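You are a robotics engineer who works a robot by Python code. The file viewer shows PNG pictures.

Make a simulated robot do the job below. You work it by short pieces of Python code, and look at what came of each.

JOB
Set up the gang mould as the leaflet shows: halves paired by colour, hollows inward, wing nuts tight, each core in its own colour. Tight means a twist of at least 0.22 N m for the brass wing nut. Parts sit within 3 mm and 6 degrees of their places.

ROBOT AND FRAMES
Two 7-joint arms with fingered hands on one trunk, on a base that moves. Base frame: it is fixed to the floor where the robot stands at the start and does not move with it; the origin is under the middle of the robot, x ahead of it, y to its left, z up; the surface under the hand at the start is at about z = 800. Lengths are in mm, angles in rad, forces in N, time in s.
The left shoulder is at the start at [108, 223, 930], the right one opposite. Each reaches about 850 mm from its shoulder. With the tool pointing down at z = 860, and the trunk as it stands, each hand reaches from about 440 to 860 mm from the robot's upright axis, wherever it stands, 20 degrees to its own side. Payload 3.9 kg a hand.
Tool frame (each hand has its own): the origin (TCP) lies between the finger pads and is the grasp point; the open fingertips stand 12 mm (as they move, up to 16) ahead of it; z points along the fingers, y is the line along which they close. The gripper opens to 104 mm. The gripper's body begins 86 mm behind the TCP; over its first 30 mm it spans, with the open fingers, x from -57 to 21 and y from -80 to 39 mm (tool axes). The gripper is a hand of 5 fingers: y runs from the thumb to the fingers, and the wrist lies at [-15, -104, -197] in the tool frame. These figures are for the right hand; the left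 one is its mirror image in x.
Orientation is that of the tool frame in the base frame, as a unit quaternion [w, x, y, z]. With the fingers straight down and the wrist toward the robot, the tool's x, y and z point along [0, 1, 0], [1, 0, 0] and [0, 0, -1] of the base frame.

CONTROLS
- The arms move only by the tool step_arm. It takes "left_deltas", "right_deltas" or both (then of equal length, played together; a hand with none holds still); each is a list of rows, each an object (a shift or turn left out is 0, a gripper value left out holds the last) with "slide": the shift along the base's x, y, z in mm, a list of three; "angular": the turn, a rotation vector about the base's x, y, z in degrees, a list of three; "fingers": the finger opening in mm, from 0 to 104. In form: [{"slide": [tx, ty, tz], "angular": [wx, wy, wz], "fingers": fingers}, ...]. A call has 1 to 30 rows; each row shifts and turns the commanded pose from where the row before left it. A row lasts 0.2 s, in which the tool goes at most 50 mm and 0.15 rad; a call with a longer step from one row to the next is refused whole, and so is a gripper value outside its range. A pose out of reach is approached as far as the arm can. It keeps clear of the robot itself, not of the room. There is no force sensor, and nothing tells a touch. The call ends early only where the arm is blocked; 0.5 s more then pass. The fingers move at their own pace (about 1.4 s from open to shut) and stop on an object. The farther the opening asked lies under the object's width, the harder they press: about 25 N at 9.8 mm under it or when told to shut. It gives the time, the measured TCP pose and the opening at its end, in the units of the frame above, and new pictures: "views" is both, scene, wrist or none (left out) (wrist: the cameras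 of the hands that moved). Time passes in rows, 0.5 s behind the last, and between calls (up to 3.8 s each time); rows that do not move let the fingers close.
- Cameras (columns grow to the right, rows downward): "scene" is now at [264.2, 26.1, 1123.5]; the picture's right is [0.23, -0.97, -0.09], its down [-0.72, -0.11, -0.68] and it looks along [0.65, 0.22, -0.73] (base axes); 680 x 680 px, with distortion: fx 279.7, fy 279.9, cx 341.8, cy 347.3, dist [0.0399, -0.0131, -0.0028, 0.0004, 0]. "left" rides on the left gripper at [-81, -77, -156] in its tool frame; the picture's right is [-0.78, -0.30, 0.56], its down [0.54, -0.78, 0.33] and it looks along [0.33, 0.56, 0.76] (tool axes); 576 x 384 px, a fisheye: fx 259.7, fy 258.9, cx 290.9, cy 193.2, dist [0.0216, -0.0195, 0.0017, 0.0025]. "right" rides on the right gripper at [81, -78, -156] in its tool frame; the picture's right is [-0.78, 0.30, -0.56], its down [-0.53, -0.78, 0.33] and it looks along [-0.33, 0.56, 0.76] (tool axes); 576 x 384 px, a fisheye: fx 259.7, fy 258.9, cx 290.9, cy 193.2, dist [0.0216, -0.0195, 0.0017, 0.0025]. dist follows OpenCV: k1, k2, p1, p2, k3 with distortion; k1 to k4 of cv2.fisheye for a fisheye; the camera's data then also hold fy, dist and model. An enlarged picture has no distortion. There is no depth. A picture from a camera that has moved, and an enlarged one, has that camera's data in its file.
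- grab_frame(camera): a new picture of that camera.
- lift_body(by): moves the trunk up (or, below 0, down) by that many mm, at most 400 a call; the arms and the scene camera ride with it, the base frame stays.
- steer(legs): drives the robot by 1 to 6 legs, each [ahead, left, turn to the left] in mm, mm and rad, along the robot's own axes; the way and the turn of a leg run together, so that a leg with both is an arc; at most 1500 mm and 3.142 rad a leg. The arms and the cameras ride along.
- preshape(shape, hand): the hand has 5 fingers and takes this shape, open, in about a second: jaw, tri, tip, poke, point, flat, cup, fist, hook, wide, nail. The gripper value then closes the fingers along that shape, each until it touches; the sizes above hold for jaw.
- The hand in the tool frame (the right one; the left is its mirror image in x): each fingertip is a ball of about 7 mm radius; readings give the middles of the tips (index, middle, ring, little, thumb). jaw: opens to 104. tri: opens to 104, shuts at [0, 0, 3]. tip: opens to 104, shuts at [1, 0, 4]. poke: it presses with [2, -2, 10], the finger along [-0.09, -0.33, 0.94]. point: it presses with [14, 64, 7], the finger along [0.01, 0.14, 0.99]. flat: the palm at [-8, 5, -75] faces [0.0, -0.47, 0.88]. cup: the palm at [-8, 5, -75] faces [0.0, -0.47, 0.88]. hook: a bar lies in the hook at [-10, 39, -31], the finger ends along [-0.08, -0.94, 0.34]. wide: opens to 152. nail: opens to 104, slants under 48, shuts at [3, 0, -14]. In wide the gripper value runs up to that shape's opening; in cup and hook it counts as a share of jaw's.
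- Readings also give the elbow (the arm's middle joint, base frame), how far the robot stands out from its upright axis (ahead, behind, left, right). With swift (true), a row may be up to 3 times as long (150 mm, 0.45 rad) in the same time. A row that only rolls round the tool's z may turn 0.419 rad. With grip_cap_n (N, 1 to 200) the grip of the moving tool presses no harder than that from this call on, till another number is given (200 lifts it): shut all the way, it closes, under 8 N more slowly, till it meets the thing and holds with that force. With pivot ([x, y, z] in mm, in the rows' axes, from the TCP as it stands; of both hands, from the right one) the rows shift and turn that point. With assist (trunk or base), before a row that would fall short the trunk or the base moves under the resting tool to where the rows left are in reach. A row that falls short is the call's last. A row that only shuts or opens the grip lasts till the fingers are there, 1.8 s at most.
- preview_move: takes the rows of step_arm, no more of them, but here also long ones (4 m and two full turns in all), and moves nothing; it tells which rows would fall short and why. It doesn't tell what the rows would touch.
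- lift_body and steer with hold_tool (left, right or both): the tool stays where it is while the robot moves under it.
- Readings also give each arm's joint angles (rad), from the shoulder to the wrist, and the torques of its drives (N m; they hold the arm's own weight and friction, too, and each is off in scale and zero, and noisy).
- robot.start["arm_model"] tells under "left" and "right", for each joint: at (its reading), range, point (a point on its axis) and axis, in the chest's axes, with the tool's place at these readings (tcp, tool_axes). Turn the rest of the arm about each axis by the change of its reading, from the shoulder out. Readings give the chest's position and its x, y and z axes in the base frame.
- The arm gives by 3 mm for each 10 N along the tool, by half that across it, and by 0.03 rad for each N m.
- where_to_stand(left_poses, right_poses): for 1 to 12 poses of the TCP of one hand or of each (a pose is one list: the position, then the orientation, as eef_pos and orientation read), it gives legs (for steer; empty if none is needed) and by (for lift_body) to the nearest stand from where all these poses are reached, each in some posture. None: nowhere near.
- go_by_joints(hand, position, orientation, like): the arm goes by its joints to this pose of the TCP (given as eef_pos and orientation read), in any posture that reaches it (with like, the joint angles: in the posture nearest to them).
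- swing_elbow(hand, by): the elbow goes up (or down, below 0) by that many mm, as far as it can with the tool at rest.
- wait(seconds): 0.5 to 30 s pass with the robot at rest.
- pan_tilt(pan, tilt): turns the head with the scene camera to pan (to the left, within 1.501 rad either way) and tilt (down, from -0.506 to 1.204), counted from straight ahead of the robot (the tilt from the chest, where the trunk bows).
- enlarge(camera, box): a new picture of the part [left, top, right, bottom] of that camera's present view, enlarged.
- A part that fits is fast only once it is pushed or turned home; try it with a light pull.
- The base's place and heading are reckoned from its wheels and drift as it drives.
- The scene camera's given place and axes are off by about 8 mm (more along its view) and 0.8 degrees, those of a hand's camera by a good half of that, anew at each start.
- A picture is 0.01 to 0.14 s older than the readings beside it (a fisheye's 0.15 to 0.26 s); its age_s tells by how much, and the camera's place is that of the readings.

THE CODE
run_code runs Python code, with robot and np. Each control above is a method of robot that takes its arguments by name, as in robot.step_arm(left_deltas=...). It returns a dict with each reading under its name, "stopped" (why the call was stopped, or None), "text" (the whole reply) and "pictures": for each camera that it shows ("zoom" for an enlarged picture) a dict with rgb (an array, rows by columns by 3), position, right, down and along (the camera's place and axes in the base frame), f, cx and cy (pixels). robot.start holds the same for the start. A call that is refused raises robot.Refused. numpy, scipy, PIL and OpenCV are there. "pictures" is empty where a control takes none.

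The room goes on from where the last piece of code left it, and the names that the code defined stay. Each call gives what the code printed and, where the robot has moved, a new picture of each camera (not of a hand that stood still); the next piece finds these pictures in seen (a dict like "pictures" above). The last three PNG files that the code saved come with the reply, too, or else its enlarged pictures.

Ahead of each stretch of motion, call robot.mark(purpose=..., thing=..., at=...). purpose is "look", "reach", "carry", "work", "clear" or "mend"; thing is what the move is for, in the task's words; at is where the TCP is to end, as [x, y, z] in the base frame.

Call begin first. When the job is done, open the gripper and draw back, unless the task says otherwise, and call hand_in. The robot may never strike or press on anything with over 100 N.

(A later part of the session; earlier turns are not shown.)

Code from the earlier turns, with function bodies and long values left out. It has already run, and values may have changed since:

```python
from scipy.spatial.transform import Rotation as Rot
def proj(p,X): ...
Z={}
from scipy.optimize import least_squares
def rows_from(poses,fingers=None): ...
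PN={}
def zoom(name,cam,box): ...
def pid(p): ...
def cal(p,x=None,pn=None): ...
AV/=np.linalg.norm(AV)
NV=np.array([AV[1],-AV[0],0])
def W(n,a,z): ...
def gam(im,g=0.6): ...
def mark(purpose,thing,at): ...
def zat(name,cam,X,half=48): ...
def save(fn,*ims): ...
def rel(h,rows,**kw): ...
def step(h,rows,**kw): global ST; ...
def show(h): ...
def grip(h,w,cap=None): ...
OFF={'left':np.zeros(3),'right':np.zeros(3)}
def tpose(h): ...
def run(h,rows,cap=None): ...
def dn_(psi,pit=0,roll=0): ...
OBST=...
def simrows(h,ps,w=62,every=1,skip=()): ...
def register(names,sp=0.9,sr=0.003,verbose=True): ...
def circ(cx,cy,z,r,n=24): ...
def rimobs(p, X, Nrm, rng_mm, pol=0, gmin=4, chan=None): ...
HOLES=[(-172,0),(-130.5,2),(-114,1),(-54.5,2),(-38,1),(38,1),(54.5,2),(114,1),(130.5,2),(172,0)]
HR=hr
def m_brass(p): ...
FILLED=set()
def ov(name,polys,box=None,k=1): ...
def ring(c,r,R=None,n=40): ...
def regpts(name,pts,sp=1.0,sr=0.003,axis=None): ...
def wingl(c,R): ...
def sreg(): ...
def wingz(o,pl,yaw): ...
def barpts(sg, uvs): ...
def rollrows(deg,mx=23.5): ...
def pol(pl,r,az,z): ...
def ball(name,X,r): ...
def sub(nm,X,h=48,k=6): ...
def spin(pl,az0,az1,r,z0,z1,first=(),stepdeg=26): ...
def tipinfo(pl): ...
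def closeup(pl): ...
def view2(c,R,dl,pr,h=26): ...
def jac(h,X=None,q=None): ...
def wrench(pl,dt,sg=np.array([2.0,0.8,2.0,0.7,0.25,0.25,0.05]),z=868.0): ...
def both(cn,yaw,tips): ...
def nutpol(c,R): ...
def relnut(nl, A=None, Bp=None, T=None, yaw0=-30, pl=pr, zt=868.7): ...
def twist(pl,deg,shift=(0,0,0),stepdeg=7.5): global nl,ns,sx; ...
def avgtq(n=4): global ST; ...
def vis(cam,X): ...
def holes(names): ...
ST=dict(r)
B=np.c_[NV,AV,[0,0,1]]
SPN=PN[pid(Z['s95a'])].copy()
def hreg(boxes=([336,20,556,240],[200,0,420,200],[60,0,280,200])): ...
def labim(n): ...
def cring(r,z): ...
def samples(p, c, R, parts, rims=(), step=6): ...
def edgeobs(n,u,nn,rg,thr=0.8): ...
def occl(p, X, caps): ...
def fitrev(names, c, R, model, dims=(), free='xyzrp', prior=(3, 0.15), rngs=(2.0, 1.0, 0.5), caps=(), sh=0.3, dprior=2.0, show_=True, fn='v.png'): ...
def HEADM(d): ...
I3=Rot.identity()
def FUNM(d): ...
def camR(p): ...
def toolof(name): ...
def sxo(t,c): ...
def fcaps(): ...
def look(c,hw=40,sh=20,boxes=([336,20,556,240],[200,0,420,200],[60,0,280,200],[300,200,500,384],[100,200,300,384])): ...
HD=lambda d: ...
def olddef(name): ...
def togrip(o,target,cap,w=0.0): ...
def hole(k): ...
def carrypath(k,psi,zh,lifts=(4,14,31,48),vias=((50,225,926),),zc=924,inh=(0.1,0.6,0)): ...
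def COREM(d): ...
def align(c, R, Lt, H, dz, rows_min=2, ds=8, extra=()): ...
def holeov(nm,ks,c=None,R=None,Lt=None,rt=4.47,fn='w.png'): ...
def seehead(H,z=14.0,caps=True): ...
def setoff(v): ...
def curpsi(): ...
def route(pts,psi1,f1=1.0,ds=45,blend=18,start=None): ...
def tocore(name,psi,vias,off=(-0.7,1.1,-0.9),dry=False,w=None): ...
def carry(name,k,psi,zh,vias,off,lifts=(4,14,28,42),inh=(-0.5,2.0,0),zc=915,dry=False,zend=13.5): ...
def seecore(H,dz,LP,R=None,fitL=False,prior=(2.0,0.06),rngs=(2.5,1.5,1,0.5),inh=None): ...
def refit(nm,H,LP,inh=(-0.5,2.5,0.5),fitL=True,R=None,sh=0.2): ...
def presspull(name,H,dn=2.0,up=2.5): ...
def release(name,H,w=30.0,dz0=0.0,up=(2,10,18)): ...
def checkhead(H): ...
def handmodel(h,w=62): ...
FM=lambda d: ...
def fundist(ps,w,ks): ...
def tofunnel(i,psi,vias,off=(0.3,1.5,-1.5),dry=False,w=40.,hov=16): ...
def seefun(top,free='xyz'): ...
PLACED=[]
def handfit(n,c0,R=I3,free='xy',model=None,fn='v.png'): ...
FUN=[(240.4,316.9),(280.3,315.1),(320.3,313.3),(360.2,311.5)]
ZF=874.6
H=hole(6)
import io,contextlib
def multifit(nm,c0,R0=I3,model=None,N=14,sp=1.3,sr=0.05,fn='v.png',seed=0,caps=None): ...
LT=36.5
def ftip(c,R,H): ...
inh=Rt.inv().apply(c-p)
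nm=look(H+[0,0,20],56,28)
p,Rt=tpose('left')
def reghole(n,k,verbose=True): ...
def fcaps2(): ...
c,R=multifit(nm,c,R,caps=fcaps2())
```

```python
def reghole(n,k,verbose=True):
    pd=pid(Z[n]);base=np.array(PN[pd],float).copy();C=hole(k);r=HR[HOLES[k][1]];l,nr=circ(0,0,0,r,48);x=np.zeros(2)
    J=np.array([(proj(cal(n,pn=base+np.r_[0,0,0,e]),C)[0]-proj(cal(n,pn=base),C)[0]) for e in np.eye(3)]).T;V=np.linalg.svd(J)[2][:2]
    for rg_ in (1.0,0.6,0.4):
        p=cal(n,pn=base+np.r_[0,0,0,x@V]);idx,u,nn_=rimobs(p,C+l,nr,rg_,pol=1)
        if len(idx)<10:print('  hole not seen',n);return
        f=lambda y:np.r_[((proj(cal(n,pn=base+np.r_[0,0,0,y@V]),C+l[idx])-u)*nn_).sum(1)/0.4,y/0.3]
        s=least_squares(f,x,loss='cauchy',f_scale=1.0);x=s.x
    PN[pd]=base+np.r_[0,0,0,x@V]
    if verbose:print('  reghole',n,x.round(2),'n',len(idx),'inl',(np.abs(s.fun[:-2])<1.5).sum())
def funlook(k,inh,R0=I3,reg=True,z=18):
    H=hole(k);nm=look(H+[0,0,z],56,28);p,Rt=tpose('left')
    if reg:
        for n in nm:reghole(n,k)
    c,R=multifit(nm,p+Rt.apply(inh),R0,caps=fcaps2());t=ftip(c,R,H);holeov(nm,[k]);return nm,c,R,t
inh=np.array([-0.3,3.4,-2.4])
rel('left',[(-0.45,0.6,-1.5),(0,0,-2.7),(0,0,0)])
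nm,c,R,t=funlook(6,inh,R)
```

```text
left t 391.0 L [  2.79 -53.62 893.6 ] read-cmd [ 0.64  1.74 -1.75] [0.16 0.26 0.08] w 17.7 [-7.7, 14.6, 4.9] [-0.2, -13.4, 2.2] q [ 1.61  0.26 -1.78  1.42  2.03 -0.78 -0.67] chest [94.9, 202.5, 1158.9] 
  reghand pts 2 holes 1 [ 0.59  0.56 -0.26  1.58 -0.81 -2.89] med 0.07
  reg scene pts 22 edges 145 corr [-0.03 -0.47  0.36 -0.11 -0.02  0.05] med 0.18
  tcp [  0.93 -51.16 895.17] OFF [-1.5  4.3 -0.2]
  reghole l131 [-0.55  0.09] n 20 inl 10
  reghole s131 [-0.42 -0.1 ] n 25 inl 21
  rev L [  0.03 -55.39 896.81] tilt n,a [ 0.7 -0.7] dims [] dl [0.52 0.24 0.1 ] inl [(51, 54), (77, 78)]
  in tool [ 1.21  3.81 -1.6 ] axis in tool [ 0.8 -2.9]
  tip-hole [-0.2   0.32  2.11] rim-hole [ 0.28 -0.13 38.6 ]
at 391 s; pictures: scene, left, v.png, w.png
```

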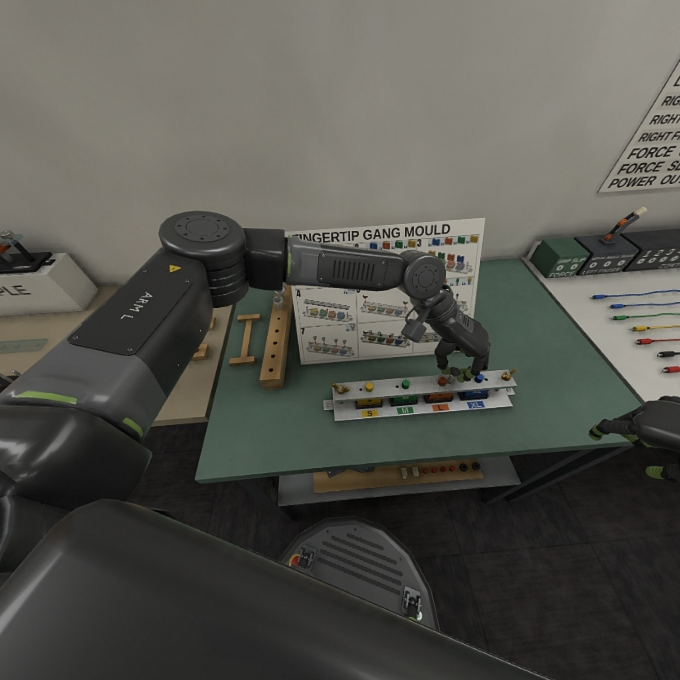

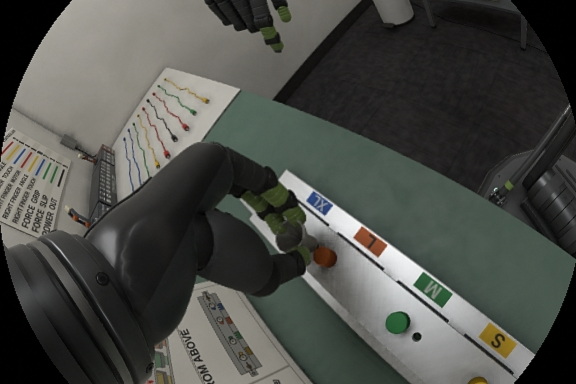

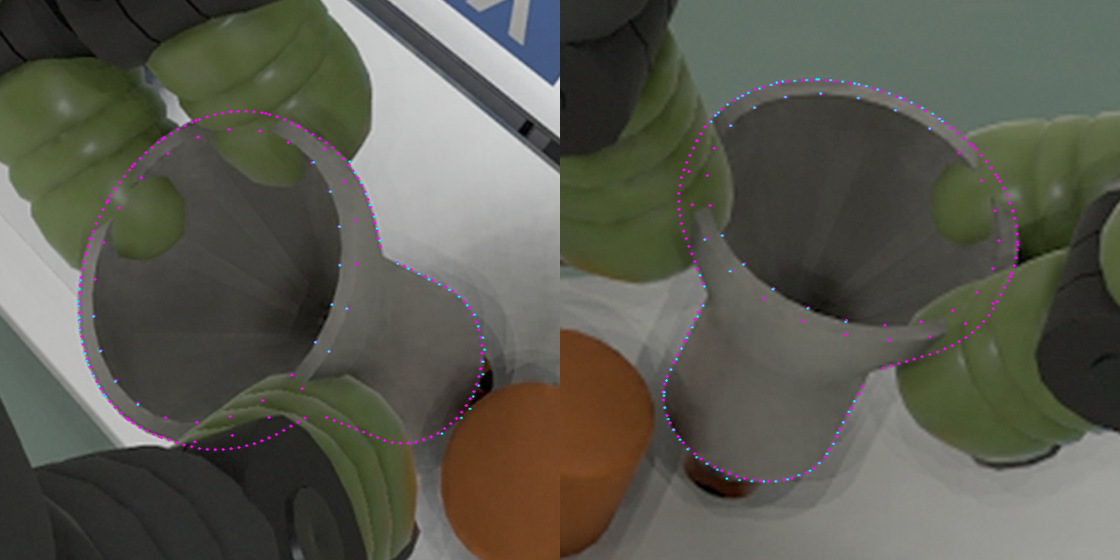

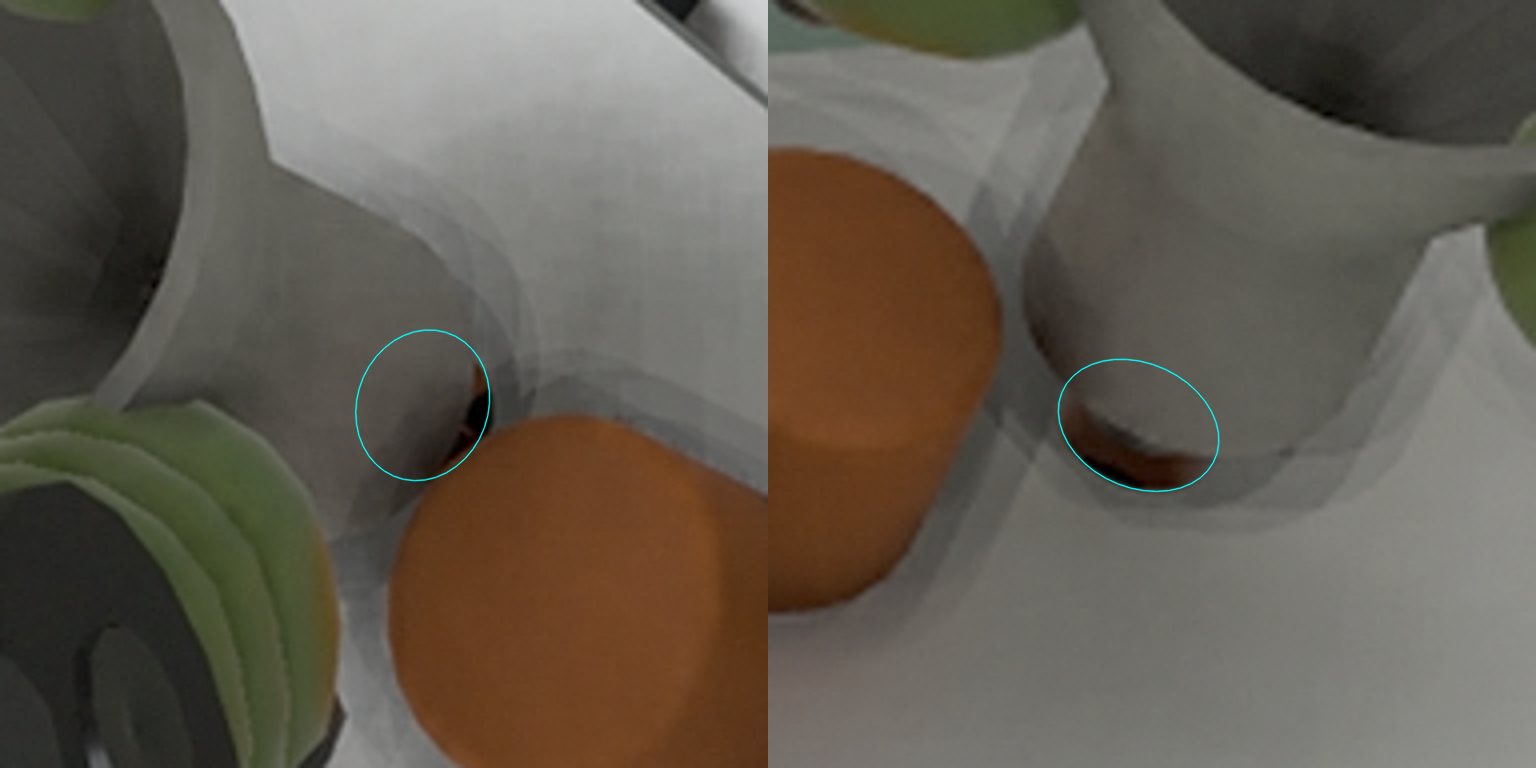

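```python
rel('left',[(0.1,-0.15,-1.8),(0,0,-2.2),(0,0,-2.4),(0,0,-2.0),(0,0,0)])
nm,c,R,t=funlook(6,inh,R,reg=False,z=14)
save('w.png',gam(Z[nm[0]]['rgb'],0.7),gam(Z[nm[1]]['rgb'],0.7))
```

```text
left t 392.5 L [  3.37 -52.12 885.8 ] read-cmd [ 1.37  3.31 -1.15] [0.16 0.26 0.08] w 16.5 [-7.6, 14.4, 2.7] [-0.2, -13.4, 2.2] q [ 1.59  0.26 -1.78  1.42  2.02 -0.77 -0.67] chest [94.9, 202.5, 1158.9] 
  reghand pts 2 holes 1 [-0.64  1.3   0.54  0.28  1.09 -0.36] med 0.08
  reg scene pts 23 edges 146 corr [-0.07 -0.46  0.48 -0.11 -0.01 -0.01] med 0.14
  tcp [  4.01 -50.99 885.35] OFF [ 1.5  4.6 -1.6]
  rev L [  0.12 -55.1  888.95] tilt n,a [2.  1.4] dims [] dl [ 0.35 -0.16  0.23] inl [(45, 56), (67, 71)]
  in tool [-1.54  5.46 -3.54] axis in tool [ 0.5 -0.4]
  tip-hole [-0.92 -0.7  -5.72] rim-hole [ 0.38  0.17 30.74]
at 393 s; pictures: scene, left, v.png, w.png
```

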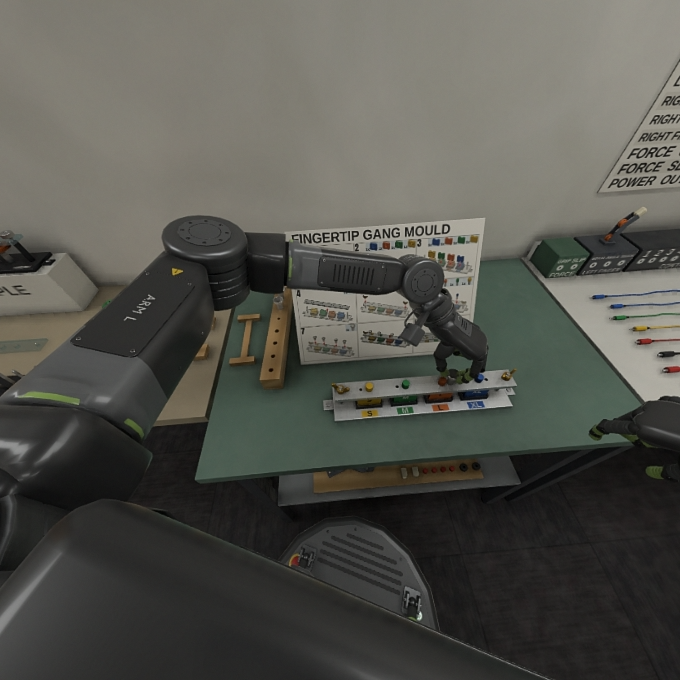

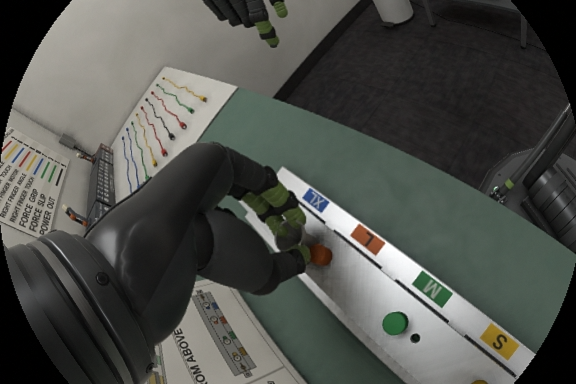

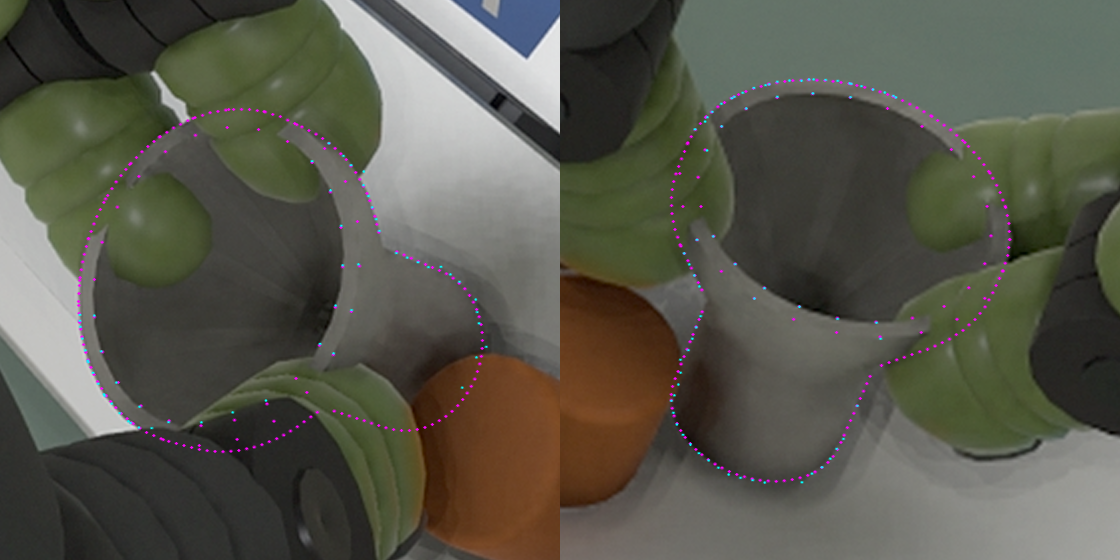

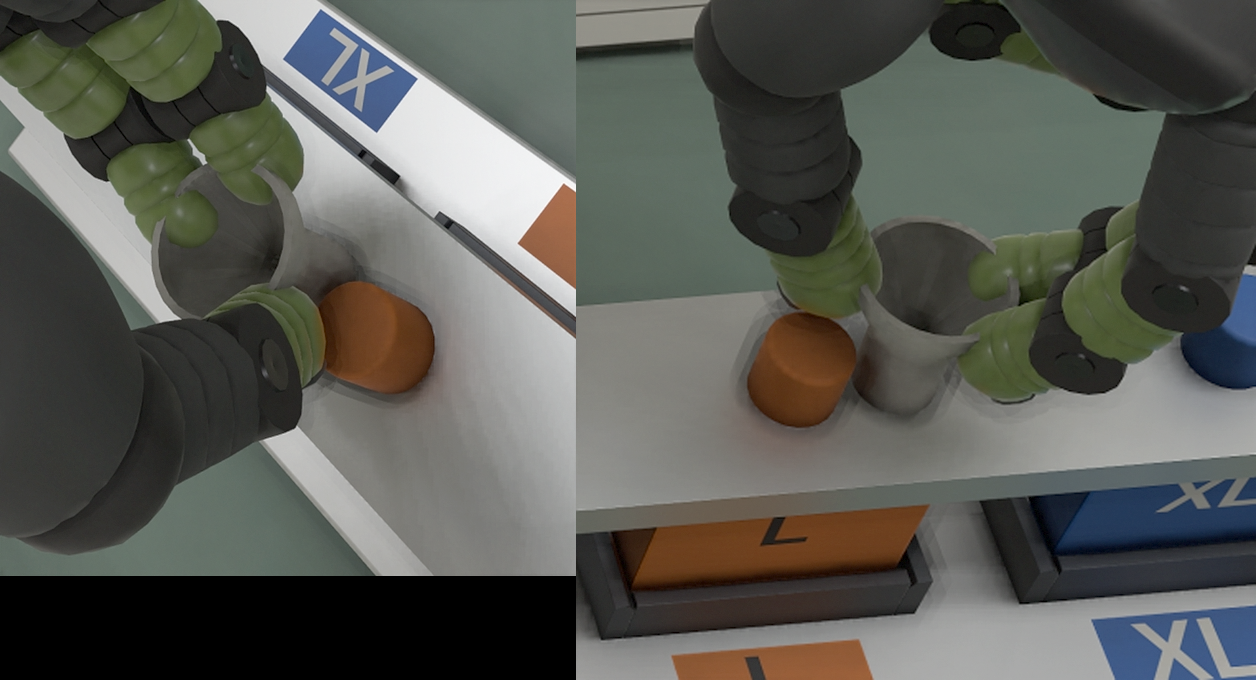

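```python
mark('clear','funnel',H+[0,0,55])
rel('left',[(-0.6,-0.7,-0.5),(0,0,0,40),(0,0,0)])
nm=look(H+[0,0,14],56,28);c,R=multifit(nm,H+[0,0,30],I3,caps=fcaps2(),N=8);ftip(c,R,H)
```

```text
left t 394.3 L [  1.88 -53.66 886.9 ] read-cmd [0.36 2.61 0.45] [0.16 0.26 0.08] w 39.9 [-9.5, 27.1, 4.0] [0.0, -28.1, 3.0] q [ 1.59  0.26 -1.78  1.42  2.02 -0.77 -0.67] chest [94.9, 202.5, 1158.9] 
  reghand pts 3 holes 1 [ 0.14  0.76 -0.52  1.42 -0.1  -0.46] med 0.08
  reg scene pts 23 edges 152 corr [-0.03 -0.47  0.48 -0.12  0.01 -0.04] med 0.14
  tcp [  0.81 -52.5  886.42] OFF [-1.1  3.8 -0. ]
  rev L [ -1.16 -55.66 888.92] tilt n,a [ 0.1 -0.1] dims [] dl [ 0.43  0.16 -0.02] inl [(130, 134), (142, 145)]
  in tool [-0.26  3.43 -2.33] axis in tool [ 1.6 -2.5]
  tip-hole [-1.   -0.36 -5.78] rim-hole [-0.91 -0.4  30.72]
at 394 s; pictures: scene, left, v.png
```

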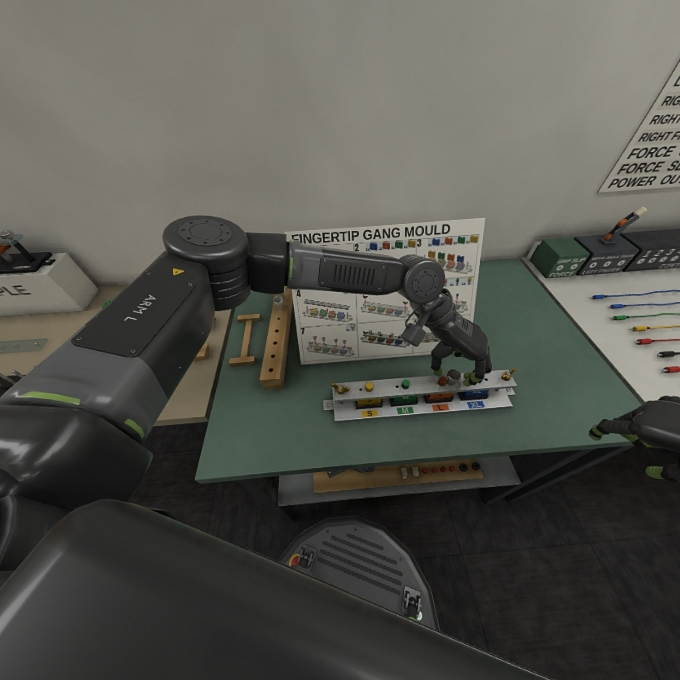

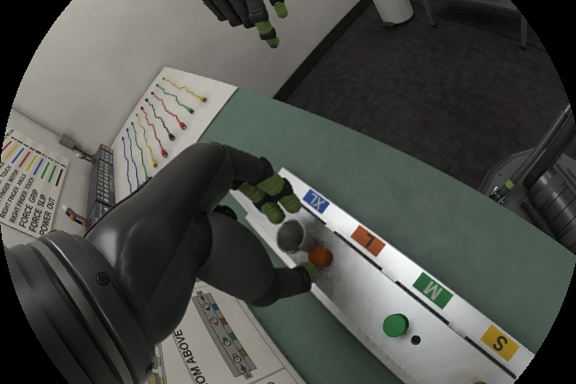

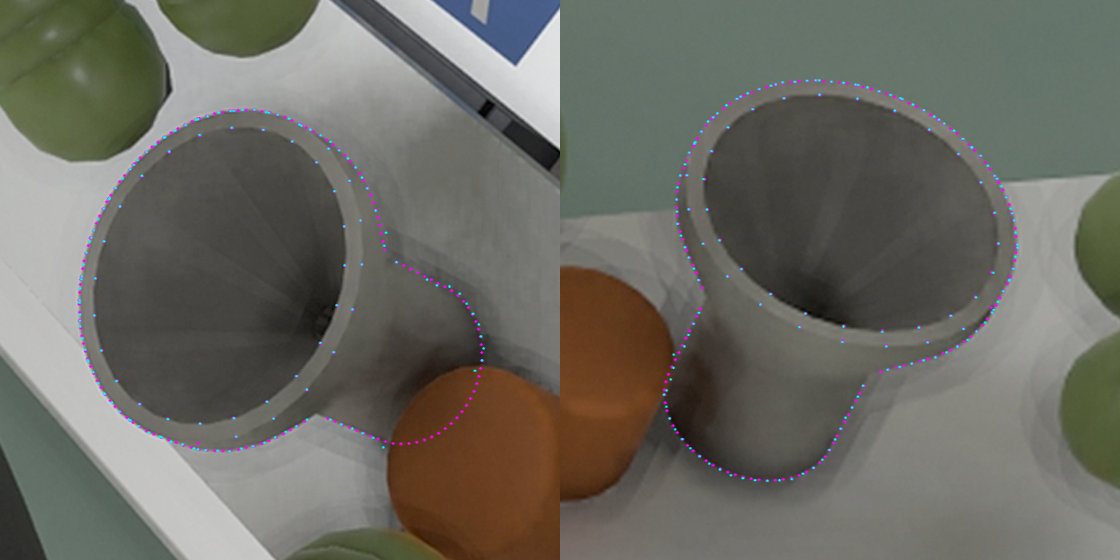

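```python
FILLED.add(6);PLACED.append(H+[0,0,30])
zat('nr','scene',W(0,-160,868),16);zat('nl','scene',W(0,160,868),18);zat('nr_x','scene',W(120,0,880),100);zat('nr_y','scene',W(0,0,830),75);PN[pid(Z['nr'])]=SPN;register(['nr_x','nr_y','nr','nl'])
ims=[]
for n,k,yaw in (('nl',0,-118),('nr',9,-65)):
    C=hole(k);d=NV*np.cos(np.radians(yaw))+AV*np.sin(np.radians(yaw));zz=np.array([0,0,1.])
    ims.append(ov(n,[(np.array([C-19*d+zz*19.8,C+19*d+zz*19.8]),(255,0,255)),(ring(C,8),(0,255,255)),(ring(hole(1 if k==0 else 8),3.3),(0,255,255)),(ring(C+zz*19.8,19),(255,255,0))]))
save('w.png',*ims)
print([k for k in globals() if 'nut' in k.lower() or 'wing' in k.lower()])
```

```text
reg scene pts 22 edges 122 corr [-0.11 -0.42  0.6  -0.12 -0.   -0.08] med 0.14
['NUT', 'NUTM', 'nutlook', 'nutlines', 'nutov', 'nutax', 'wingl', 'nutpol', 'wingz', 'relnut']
at 394 s; pictures: w.png
```

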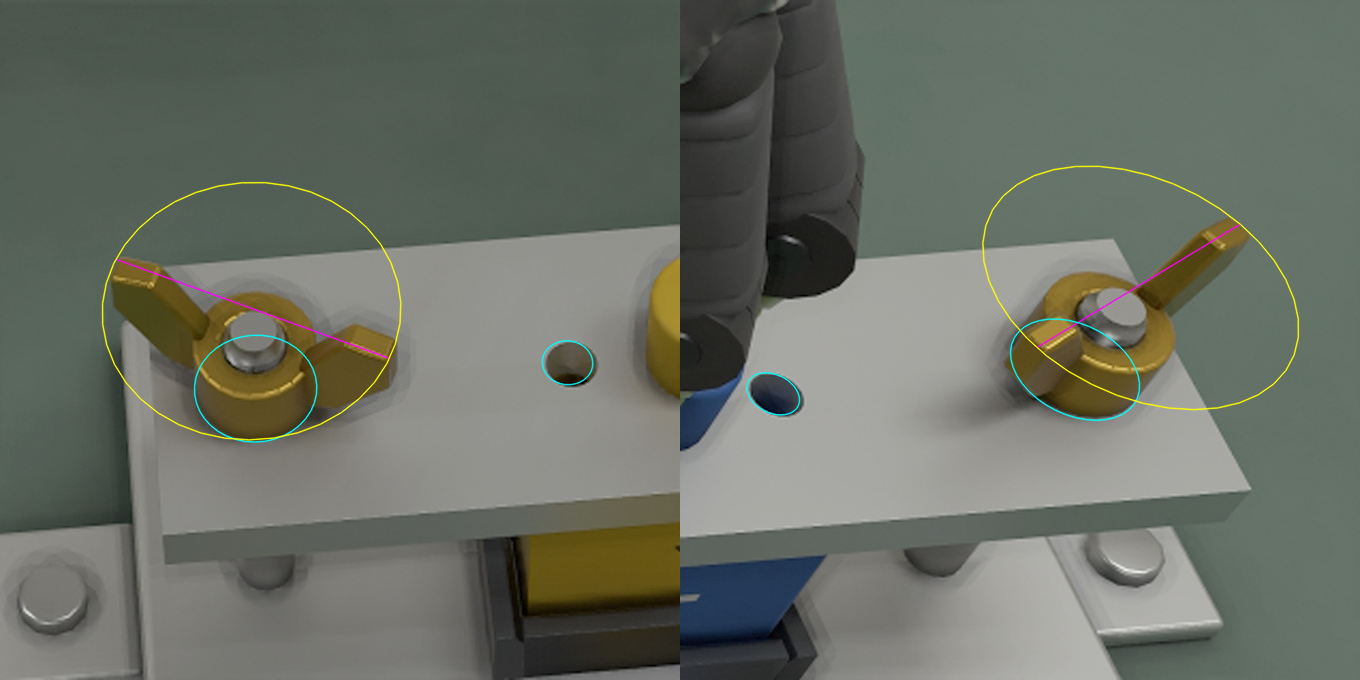

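```python
FY=np.array([-0.2,3.4,-1.8])
def tofunnel(i,psi,vias,off=(1.0,1.7,-2.5),dry=False,w=40.,hov=15,rise=(4,14,25),w0=None):
    p,Rt=tpose('left');off0=OFF['left'].copy();top=W(*FUN[i],ZF);pT=top-dn_(psi).apply(FY)
    pre=[(p,Rt)]+[(p+[0,0,z],Rt) for z in rise[:-1]]
    ps=route([W(*v) for v in vias]+[pT+[0,0,hov+10]],psi,0.85,blend=25,start=(p+[0,0,rise[-1]],Rt));ps+=[(pT+[0,0,hov],ps[-1][1])]
    d=off0-B@np.array(off,float);ps=pre+[(x+d*min(1,j/(len(ps)-3)),R_) for j,(x,R_) in enumerate(ps)]
    if dry:
        simrows('left',ps+[(pT,ps[-1][1])],w=w,skip=('fun',));print('funnels',fundist(ps+[(pT,ps[-1][1])],w,[W(*f,ZF) for f in FUN[i:]]+PLACED));return
    rows=rows_from(ps);n0=len(rise)
    if w0:rows[n0+1]['fingers']=float(w)
    mark('reach','funnel',pT);run('left',rows+[{'slide':[0,0,0]}])
    return top
def seefun(top,N=8,R0=I3):
    nm=look(top+[0,0,-10],56,20);c,R=multifit(nm,top,R0,caps=fcaps2(),N=N,sr=0.01);p,Rt=tpose('left')
    o=handfit(nm[0],c,R,free='xyz',fn='w.png');return c,o
tofunnel(1,-72,[(32,0,916),(46,195,916),(115,345,912),(238,352,903)],dry=True)
```

```text
[  1. -52. 886.] q [ 1.59  0.26 -1.78  1.42  2.02 -0.77 -0.67] m 0.66 {'cL': 3, 'bar': 15, 'cXL': 20}
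[  1. -52. 890.] q [ 1.6   0.26 -1.78  1.42  2.02 -0.78 -0.67] m 0.66 {'cL': 7, 'bar': 19, 'cXL': 22}
[  1. -52. 900.] q [ 1.62  0.27 -1.77  1.43  2.03 -0.79 -0.66] m 0.67 {'cL': 17, 'cXL': 28, 'bar': 29}
[  1. -52. 911.] q [ 1.63  0.27 -1.76  1.44  2.04 -0.8  -0.65] m 0.67 {'cL': 28, 'cXL': 36, 'bar': 40}
[ 11. -34. 913.] q [ 1.66  0.32 -1.78  1.49  2.02 -0.79 -0.62] m 0.72 {'cL': 31, 'bar': 42, 'cM': 48}
[ 30.   4. 916.] q [ 1.71  0.43 -1.83  1.59  1.97 -0.76 -0.55] m 0.74 {'cL': 34, 'cM': 43, 'bar': 45}
[ 35.  46. 917.] q [ 1.74  0.56 -1.87  1.72  1.93 -0.73 -0.48] m 0.7 {'cM': 35, 'bar': 46, 'moulds': 54}
[ 38.  89. 917.] q [ 1.77  0.69 -1.91  1.84  1.88 -0.7  -0.42] m 0.66 {'cM': 39, 'bar': 46, 'cS': 47}
[ 41. 131. 917.] q [ 1.8   0.83 -1.94  1.93  1.84 -0.69 -0.39] m 0.58 {'nutL': 36, 'cS': 37, 'bar': 46}
[ 44. 174. 917.] q [ 1.83  0.97 -1.98  2.01  1.82 -0.69 -0.38] m 0.5 {'nutL': 30, 'cS': 46, 'bar': 47}
[ 54. 215. 917.] q [ 1.85  1.1  -1.99  2.04  1.82 -0.72 -0.42] m 0.47 {'nutL': 35, 'bar': 51, 'moulds': 76}
[ 71. 254. 916.] q [ 1.85  1.21 -2.    2.03  1.85 -0.75 -0.5 ] m 0.49 {'nutL': 58, 'rack': 63, 'leaf': 67}
[ 89. 293. 915.] q [ 1.86  1.31 -1.99  1.99  1.89 -0.79 -0.58] m 0.52 {'leaf': 53, 'rack': 62, 'nutL': 95}
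[107. 331. 914.] q [ 1.86  1.39 -1.99  1.94  1.93 -0.83 -0.66] m 0.57 {'leaf': 54, 'rack': 60, 'table': 102}
[144. 348. 912.] q [ 1.84  1.36 -1.99  1.8   2.   -0.84 -0.73] m 0.58 {'leaf': 46, 'rack': 58, 'table': 99}
[186. 351. 909.] q [ 1.82  1.27 -1.98  1.63  2.07 -0.83 -0.79] m 0.59 {'leaf': 35, 'rack': 55, 'table': 96}
[228. 351. 906.] q [ 1.78  1.18 -1.96  1.45  2.15 -0.84 -0.86] m 0.6 {'leaf': 43, 'rack': 52, 'table': 93}
[264. 331. 902.] q [ 1.73  1.04 -1.94  1.27  2.22 -0.86 -0.92] m 0.63 {'leaf': 39, 'rack': 48, 'table': 89}
[277. 320. 900.] q [ 1.71  0.99 -1.92  1.19  2.25 -0.87 -0.94] m 0.61 {'leaf': 42, 'rack': 46, 'table': 88}
[277. 320. 890.] q [ 1.68  0.98 -1.92  1.18  2.26 -0.85 -0.95] m 0.61 {'rack': 36, 'leaf': 45, 'table': 78}
[279. 318. 873.] q [ 1.64  0.96 -1.92  1.16  2.27 -0.83 -0.98] m 0.59 {'rack': 19, 'leaf': 51, 'table': 60}
funnels [5, 5, 8, 16, 14, 27, 64, 100, 140, 180, 214, 181, 154, 136, 107, 66, 29, 15, 16, 7, 4]
at 394 s; pictures: none, as the robot has not moved
```

```python
top=tofunnel(1,-72,[(32,0,916),(46,195,916),(115,340,912),(238,346,903)])
top,o=seefun(top)
```

```text
left t 399.3 L [280.31 319.49 889.3 ] read-cmd [ 2.27  2.48 -1.  ] [-0.04  0.01  0.17] w 39.9 [-9.5, 27.1, 4.0] [0.0, -28.1, 3.0] q [ 1.66  0.98 -1.88  1.18  2.22 -0.86 -0.94] chest [95.5, 204.1, 1160.0] 
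  reghand pts 3 holes 2 [ 1.19 -0.56  1.09  1.53 -0.39 -0.04] med 0.09
  reg scene pts 46 edges 120 corr [-0.09 -0.38  0.34 -0.13 -0.01 -0.13] med 0.1
  tcp [279.   318.99 888.72] OFF [ 0.6  2.3 -1.6]
  rev L [280.61 315.23 874.33] tilt n,a [-0.1 -0. ] dims [] dl [0.32 0.99 0.28] inl [(135, 136), (143, 146)]
  in tool [ 0.76  3.13 14.12] axis in tool [-0.3 -0. ]
  rev L [280.35 316.48 875.31] tilt n,a [-0.1 -0. ] dims [] dl [-0.  0.  0.] inl [(136, 138)]
  hand only, in tool [ 0.42  2.78 13.42]
at 399 s; pictures: scene, left, v.png, w.png
```

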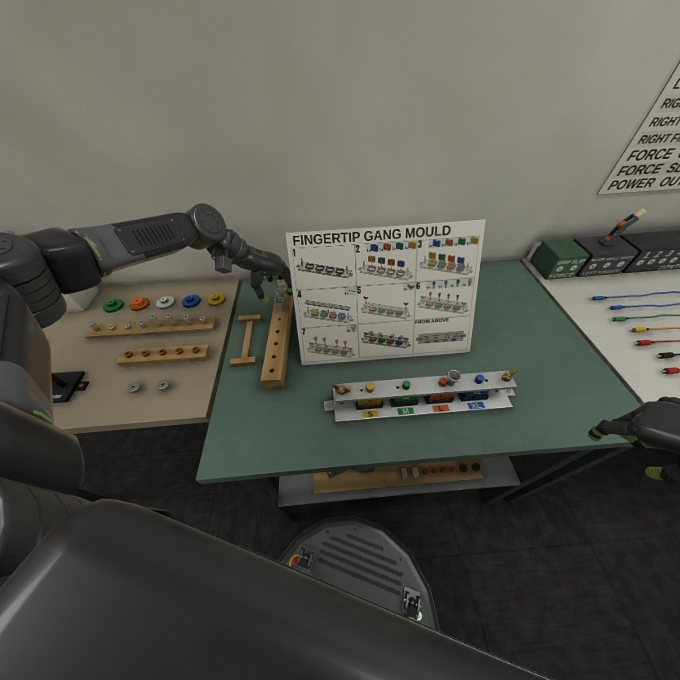

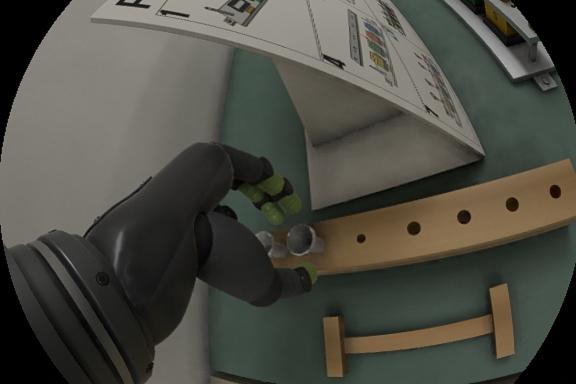

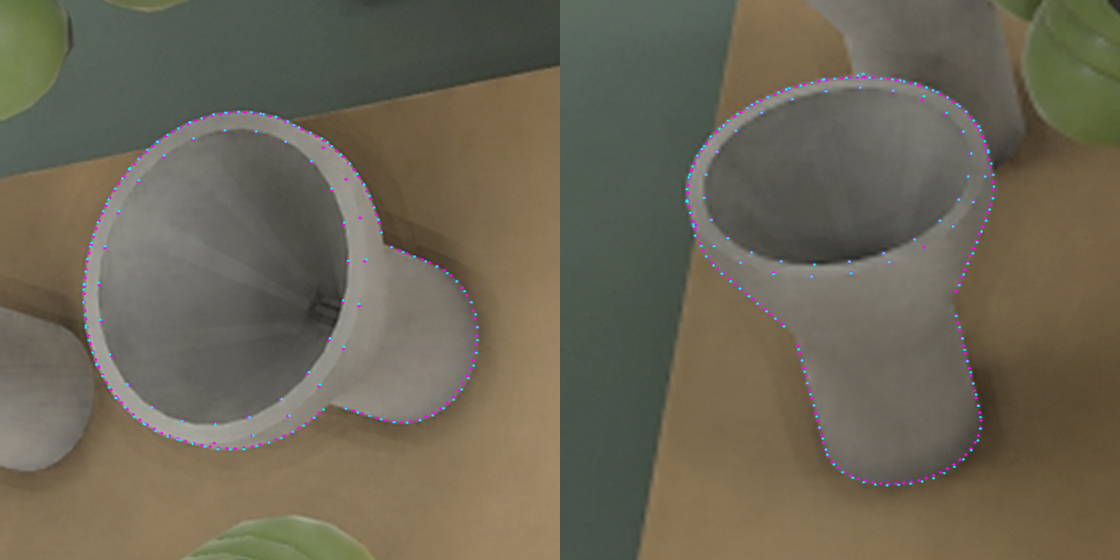

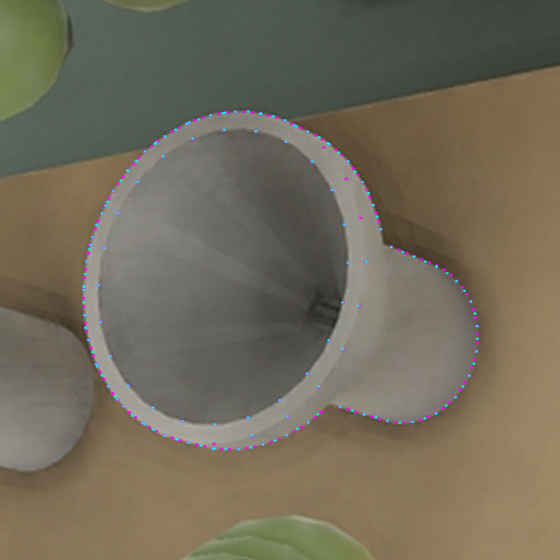

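```python
def sink(o,top):
    p,Rt=tpose('left');d=Rt.apply(np.array(o)-FY);print((d@B).round(2))
    step('left',[{'slide':[float(x) for x in d*[1,1,0.35]]},{'slide':[0,0,float(d[2]*0.45)]},{'slide':[0,0,float(d[2]*0.2)]},{'slide':[0,0,0]}]);show('left')
    return seefun(top)
top,o=sink([0.6,2.95,13.6],top)
```

```text
[  0.73   0.69 -15.39]
left t 400.3 L [280.17 319.06 873.7 ] read-cmd [ 1.25  1.51 -1.21] [-0.26 -0.01  0.17] w 39.9 [-9.5, 27.1, 4.0] [0.0, -28.1, 3.0] q [ 1.64  0.97 -1.91  1.17  2.26 -0.83 -0.98] chest [94.4, 203.6, 1158.5] 
  reghand pts 2 holes 2 [ 1.02  0.08  1.3   0.37 -0.11 -0.29] med 0.06
  reg scene pts 45 edges 115 corr [-0.08 -0.38  0.35 -0.14 -0.01 -0.14] med 0.11
  tcp [279.68 318.91 873.8 ] OFF [ 0.5  1.5 -1.1]
  rev L [280.56 315.16 874.39] tilt n,a [-0. -0.] dims [] dl [ 0.54 -0.13  0.44] inl [(143, 144), (140, 142)]
  in tool [ 0.2   4.07 -1.02] axis in tool [-0.3 -0.3]
  rev L [281.08 315.13 874.9 ] tilt n,a [-0. -0.] dims [] dl [0. 0. 0.] inl [(142, 144)]
  hand only, in tool [ 0.18  4.04 -1.08]
at 400 s; pictures: scene, left, v.png, w.png
```

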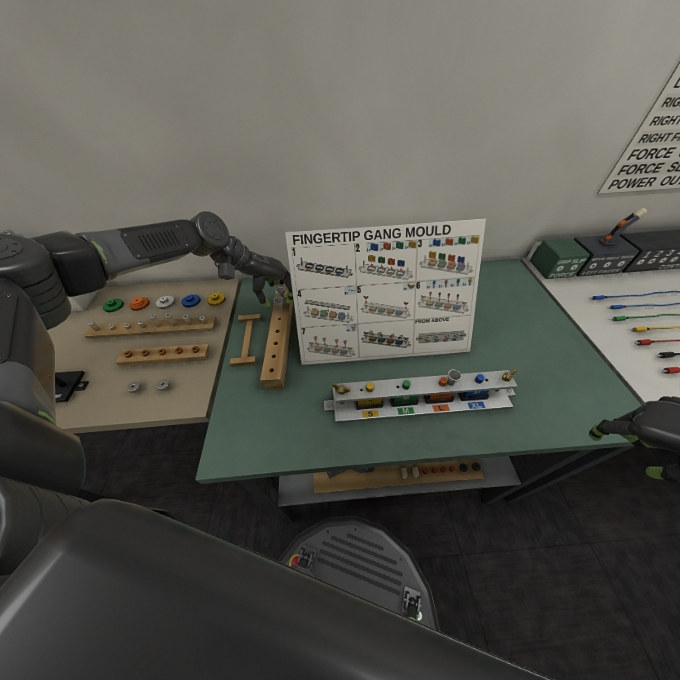

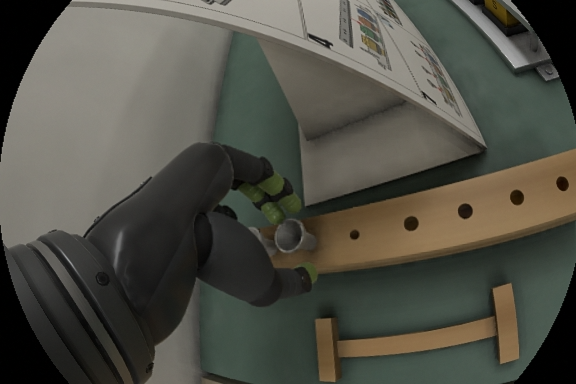

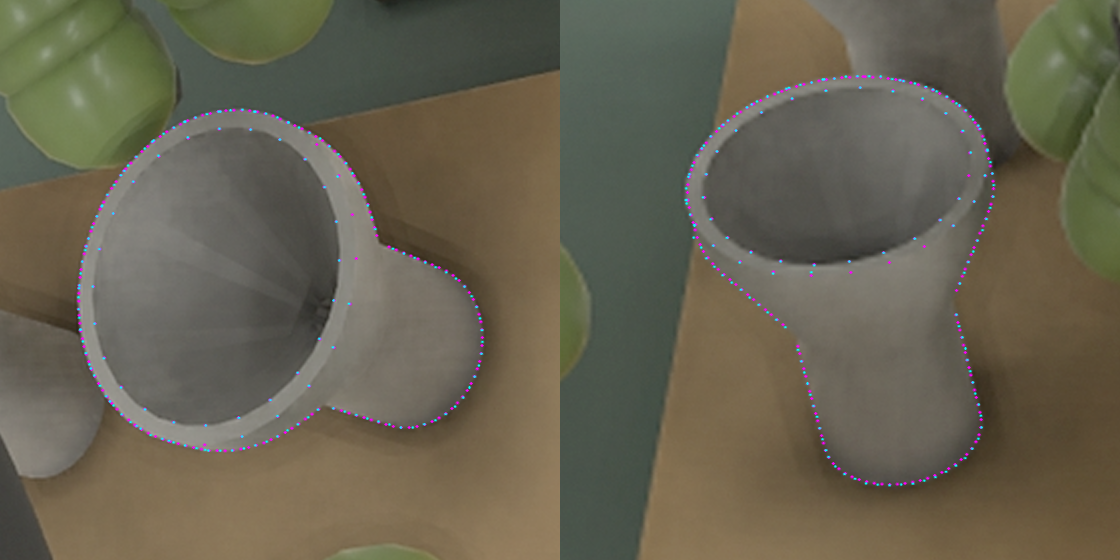

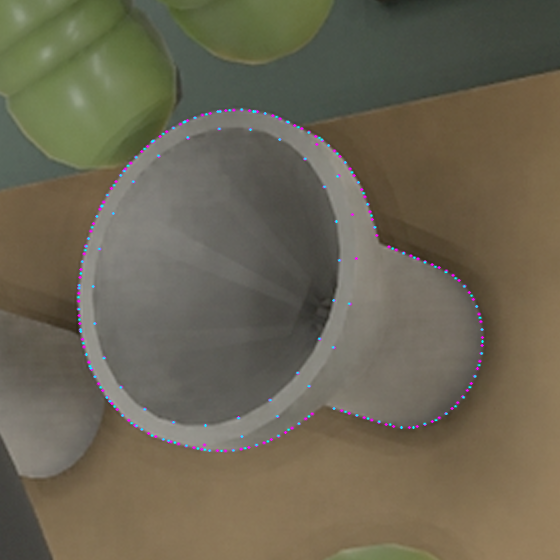

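```python
grip('left',16.5,cap=6);print(ST['left_fingertips'])
top,o=seefun(top)
OBST['fun']=([304,297,840],[375,329,875]);OBST['f6']=([-13,-68,858],[13,-42,889])
INF=(-0.2,3.8,-1.6)
carry('funnel',8,-112,858.2+36.5+9-1.6,((238,346,906),(115,338,915),(48,195,920),(42,-115,919)),off=(1.5,3.0,-0.6),lifts=(4,12,22),inh=INF,zc=918,dry=True)
```

```text
left t 402.2 L [280.17 319.06 873.7 ] read-cmd [ 1.25  1.51 -1.21] [-0.26 -0.01  0.17] w 17.1 [-9.4, 14.7, 4.4] [0.4, -15.6, 2.3] q [ 1.64  0.97 -1.91  1.17  2.26 -0.83 -0.98] chest [94.5, 203.6, 1158.5] 
[[-9.4, 14.7, 4.4], [9.2, 14.1, 4.1], [24.9, -6.9, -59.7], [35.4, -8.0, -65.8], [0.4, -15.6, 2.3]]
  reghand pts 2 holes 2 [ 0.23 -0.52  1.49  0.26  0.08  0.  ] med 0.08
  reg scene pts 45 edges 117 corr [-0.13 -0.36  0.34 -0.13 -0.   -0.14] med 0.11
  tcp [280.09 319.1  873.62] OFF [ 0.9  1.7 -1.3]
  rev L [278.76 317.19 875.77] tilt n,a [-3.   2.1] dims [] dl [0.49 0.01 0.48] inl [(83, 84), (86, 86)]
  in tool [-1.35  1.48 -2.63] axis in tool [1.9 2.7]
  rev L [278.84 317.54 876.87] tilt n,a [-3.   2.1] dims [] dl [-0.  0.  0.] inl [(63, 64)]
  hand only, in tool [-1.64  1.11 -3.26]
[280. 319. 874.] q [ 1.64  0.97 -1.91  1.16  2.26 -0.83 -0.98] m 0.6 {'fun': 4, 'leaf': 51, 'table': 61}
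[280. 319. 878.] q [ 1.65  0.97 -1.91  1.16  2.26 -0.83 -0.97] m 0.61 {'fun': 4, 'leaf': 49, 'table': 65}
[280. 319. 886.] q [ 1.66  0.97 -1.91  1.17  2.25 -0.85 -0.96] m 0.61 {'fun': 6, 'leaf': 47, 'table': 73}
[280. 319. 896.] q [ 1.69  0.98 -1.91  1.18  2.24 -0.86 -0.95] m 0.62 {'fun': 12, 'leaf': 44, 'table': 83}
[263. 330. 900.] q [ 1.71  1.04 -1.92  1.26  2.22 -0.87 -0.94] m 0.64 {'fun': 28, 'leaf': 38, 'table': 87}
[227. 345. 907.] q [ 1.76  1.15 -1.94  1.43  2.18 -0.88 -0.91] m 0.62 {'leaf': 36, 'fun': 64, 'table': 94}
[186. 342. 910.] q [ 1.81  1.24 -1.97  1.61  2.1  -0.86 -0.85] m 0.6 {'leaf': 38, 'table': 97, 'fun': 102}
[145. 340. 913.] q [ 1.85  1.32 -1.99  1.78  2.03 -0.85 -0.78] m 0.58 {'leaf': 50, 'table': 100, 'guss': 129}
[109. 326. 915.] q [ 1.87  1.36 -2.    1.91  1.97 -0.84 -0.7 ] m 0.57 {'leaf': 56, 'table': 103, 'guss': 125}
[ 92. 289. 916.] q [ 1.87  1.28 -2.    1.97  1.92 -0.79 -0.6 ] m 0.54 {'leaf': 50, 'guss': 98, 'nutL': 104}
[ 74. 251. 918.] q [ 1.87  1.19 -2.01  2.01  1.87 -0.75 -0.5 ] m 0.5 {'leaf': 65, 'nutL': 68, 'bar': 81}
[ 57. 214. 919.] q [ 1.87  1.09 -2.01  2.04  1.82 -0.71 -0.39] m 0.47 {'nutL': 40, 'bar': 57, 'leaf': 81}
[ 47. 175. 920.] q [ 1.86  0.97 -2.    2.02  1.79 -0.68 -0.32] m 0.5 {'nutL': 34, 'bar': 51, 'cS': 59}
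[ 47. 134. 919.] q [ 1.84  0.83 -1.98  1.94  1.81 -0.66 -0.31] m 0.57 {'nutL': 40, 'cS': 44, 'bar': 51}
[ 46.  93. 919.] q [ 1.81  0.7  -1.95  1.85  1.84 -0.66 -0.32] m 0.62 {'cS': 49, 'bar': 50, 'cM': 54}
[ 45.  52. 919.] q [ 1.78  0.58 -1.92  1.74  1.88 -0.67 -0.35] m 0.65 {'cM': 42, 'bar': 50, 'moulds': 58}
[ 44.  11. 919.] q [ 1.75  0.46 -1.88  1.62  1.92 -0.7  -0.4 ] m 0.69 {'f6': 45, 'bar': 49, 'cL': 50}
[ 43. -30. 919.] q [ 1.71  0.33 -1.84  1.47  1.97 -0.74 -0.47] m 0.73 {'f6': 24, 'cL': 41, 'bar': 49}
[ 42. -71. 919.] q [ 1.68  0.2  -1.8   1.3   2.01 -0.8  -0.56] m 0.6 {'f6': 26, 'cXL': 46, 'bar': 49}
[  39. -112.  918.] q [ 1.64  0.06 -1.75  1.1   2.05 -0.87 -0.66] m 0.46 {'cXL': 38, 'nutR': 41, 'f6': 43}
[   3. -128.  916.] q [ 1.65  0.01 -1.77  1.14  2.04 -0.84 -0.62] m 0.41 {'nutR': 27, 'cXL': 33, 'bar': 45}
[   1. -129.  900.] q [ 1.62  0.01 -1.78  1.13  2.03 -0.82 -0.62] m 0.41 {'nutR': 12, 'cXL': 17, 'bar': 29}
at 402 s; pictures: scene, left, v.png, w.png
```

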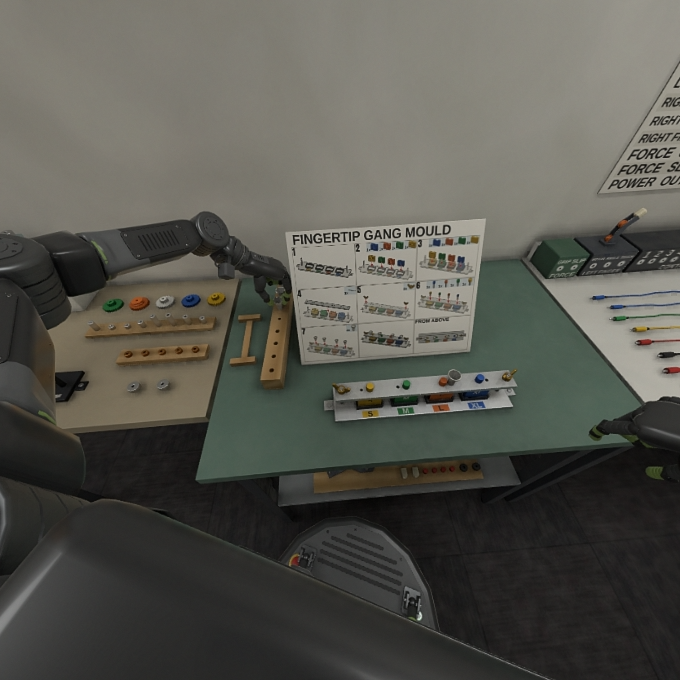

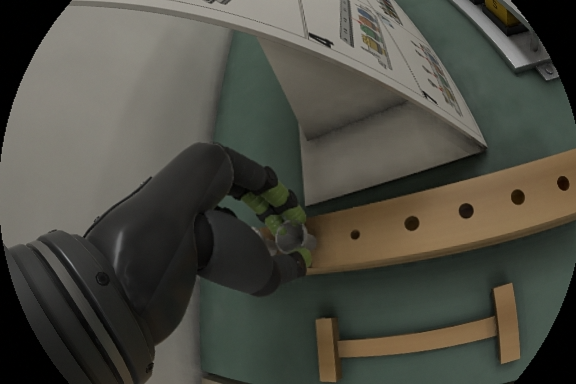

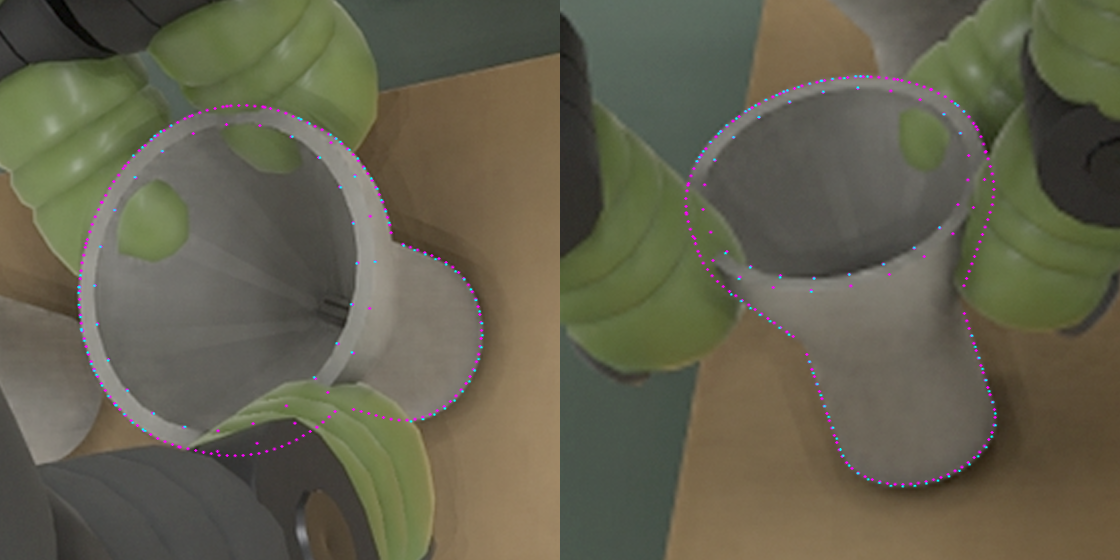

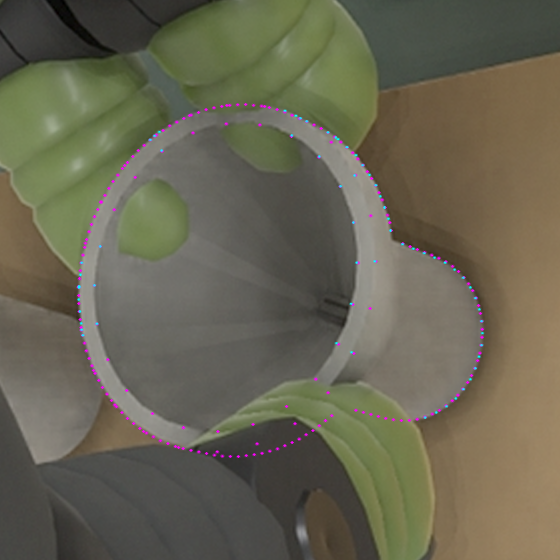

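```python
H=hole(8);INF=np.array([-1.0,2.0,-2.6])
carry('funnel',8,-112,858.2+36.5+10.5-2.6,((238,346,906),(115,338,915),(48,195,920),(42,-115,919)),off=(1.5,3.0,-0.6),lifts=(4,12,22),inh=(-0.5,2.5,0),zc=918,zend=28)
nm,c,R,t=funlook(8,INF,z=20)
```

```text
left t 407.6 L [   0.93 -132.3   902.2 ] read-cmd [ 1.22 -0.35 -1.  ] [-0.1   0.18  0.29] w 14.7 [-7.9, 14.3, 4.3] [0.1, -17.4, 3.4] q [ 1.61  0.   -1.76  1.13  2.   -0.83 -0.61] chest [93.6, 202.5, 1161.8] 
  reghand pts 2 holes 2 [ 1.07  0.45 -0.11  0.4  -0.24  1.42] med 0.06
  reg scene pts 24 edges 133 corr [-0.05 -0.46  0.53 -0.07  0.01 -0.03] med 0.12
  tcp [   0.44 -133.18  900.96] OFF [ 0.8 -1.1 -2.2]
  reghole l137 [ 0.   -0.01] n 48 inl 48
  reghole s137 [-0.36 -0.06] n 48 inl 48
  rev L [  -1.04 -132.67  905.66] tilt n,a [-0.3  2.7] dims [] dl [-0.26 -0.37  0.04] inl [(101, 110), (113, 116)]
  in tool [-1.61  0.52 -4.73] axis in tool [1.5 2.4]
  tip-hole [-0.59 -3.11 11.  ] rim-hole [-0.81 -1.4  47.46]
at 408 s; pictures: scene, left, v.png, w.png
```

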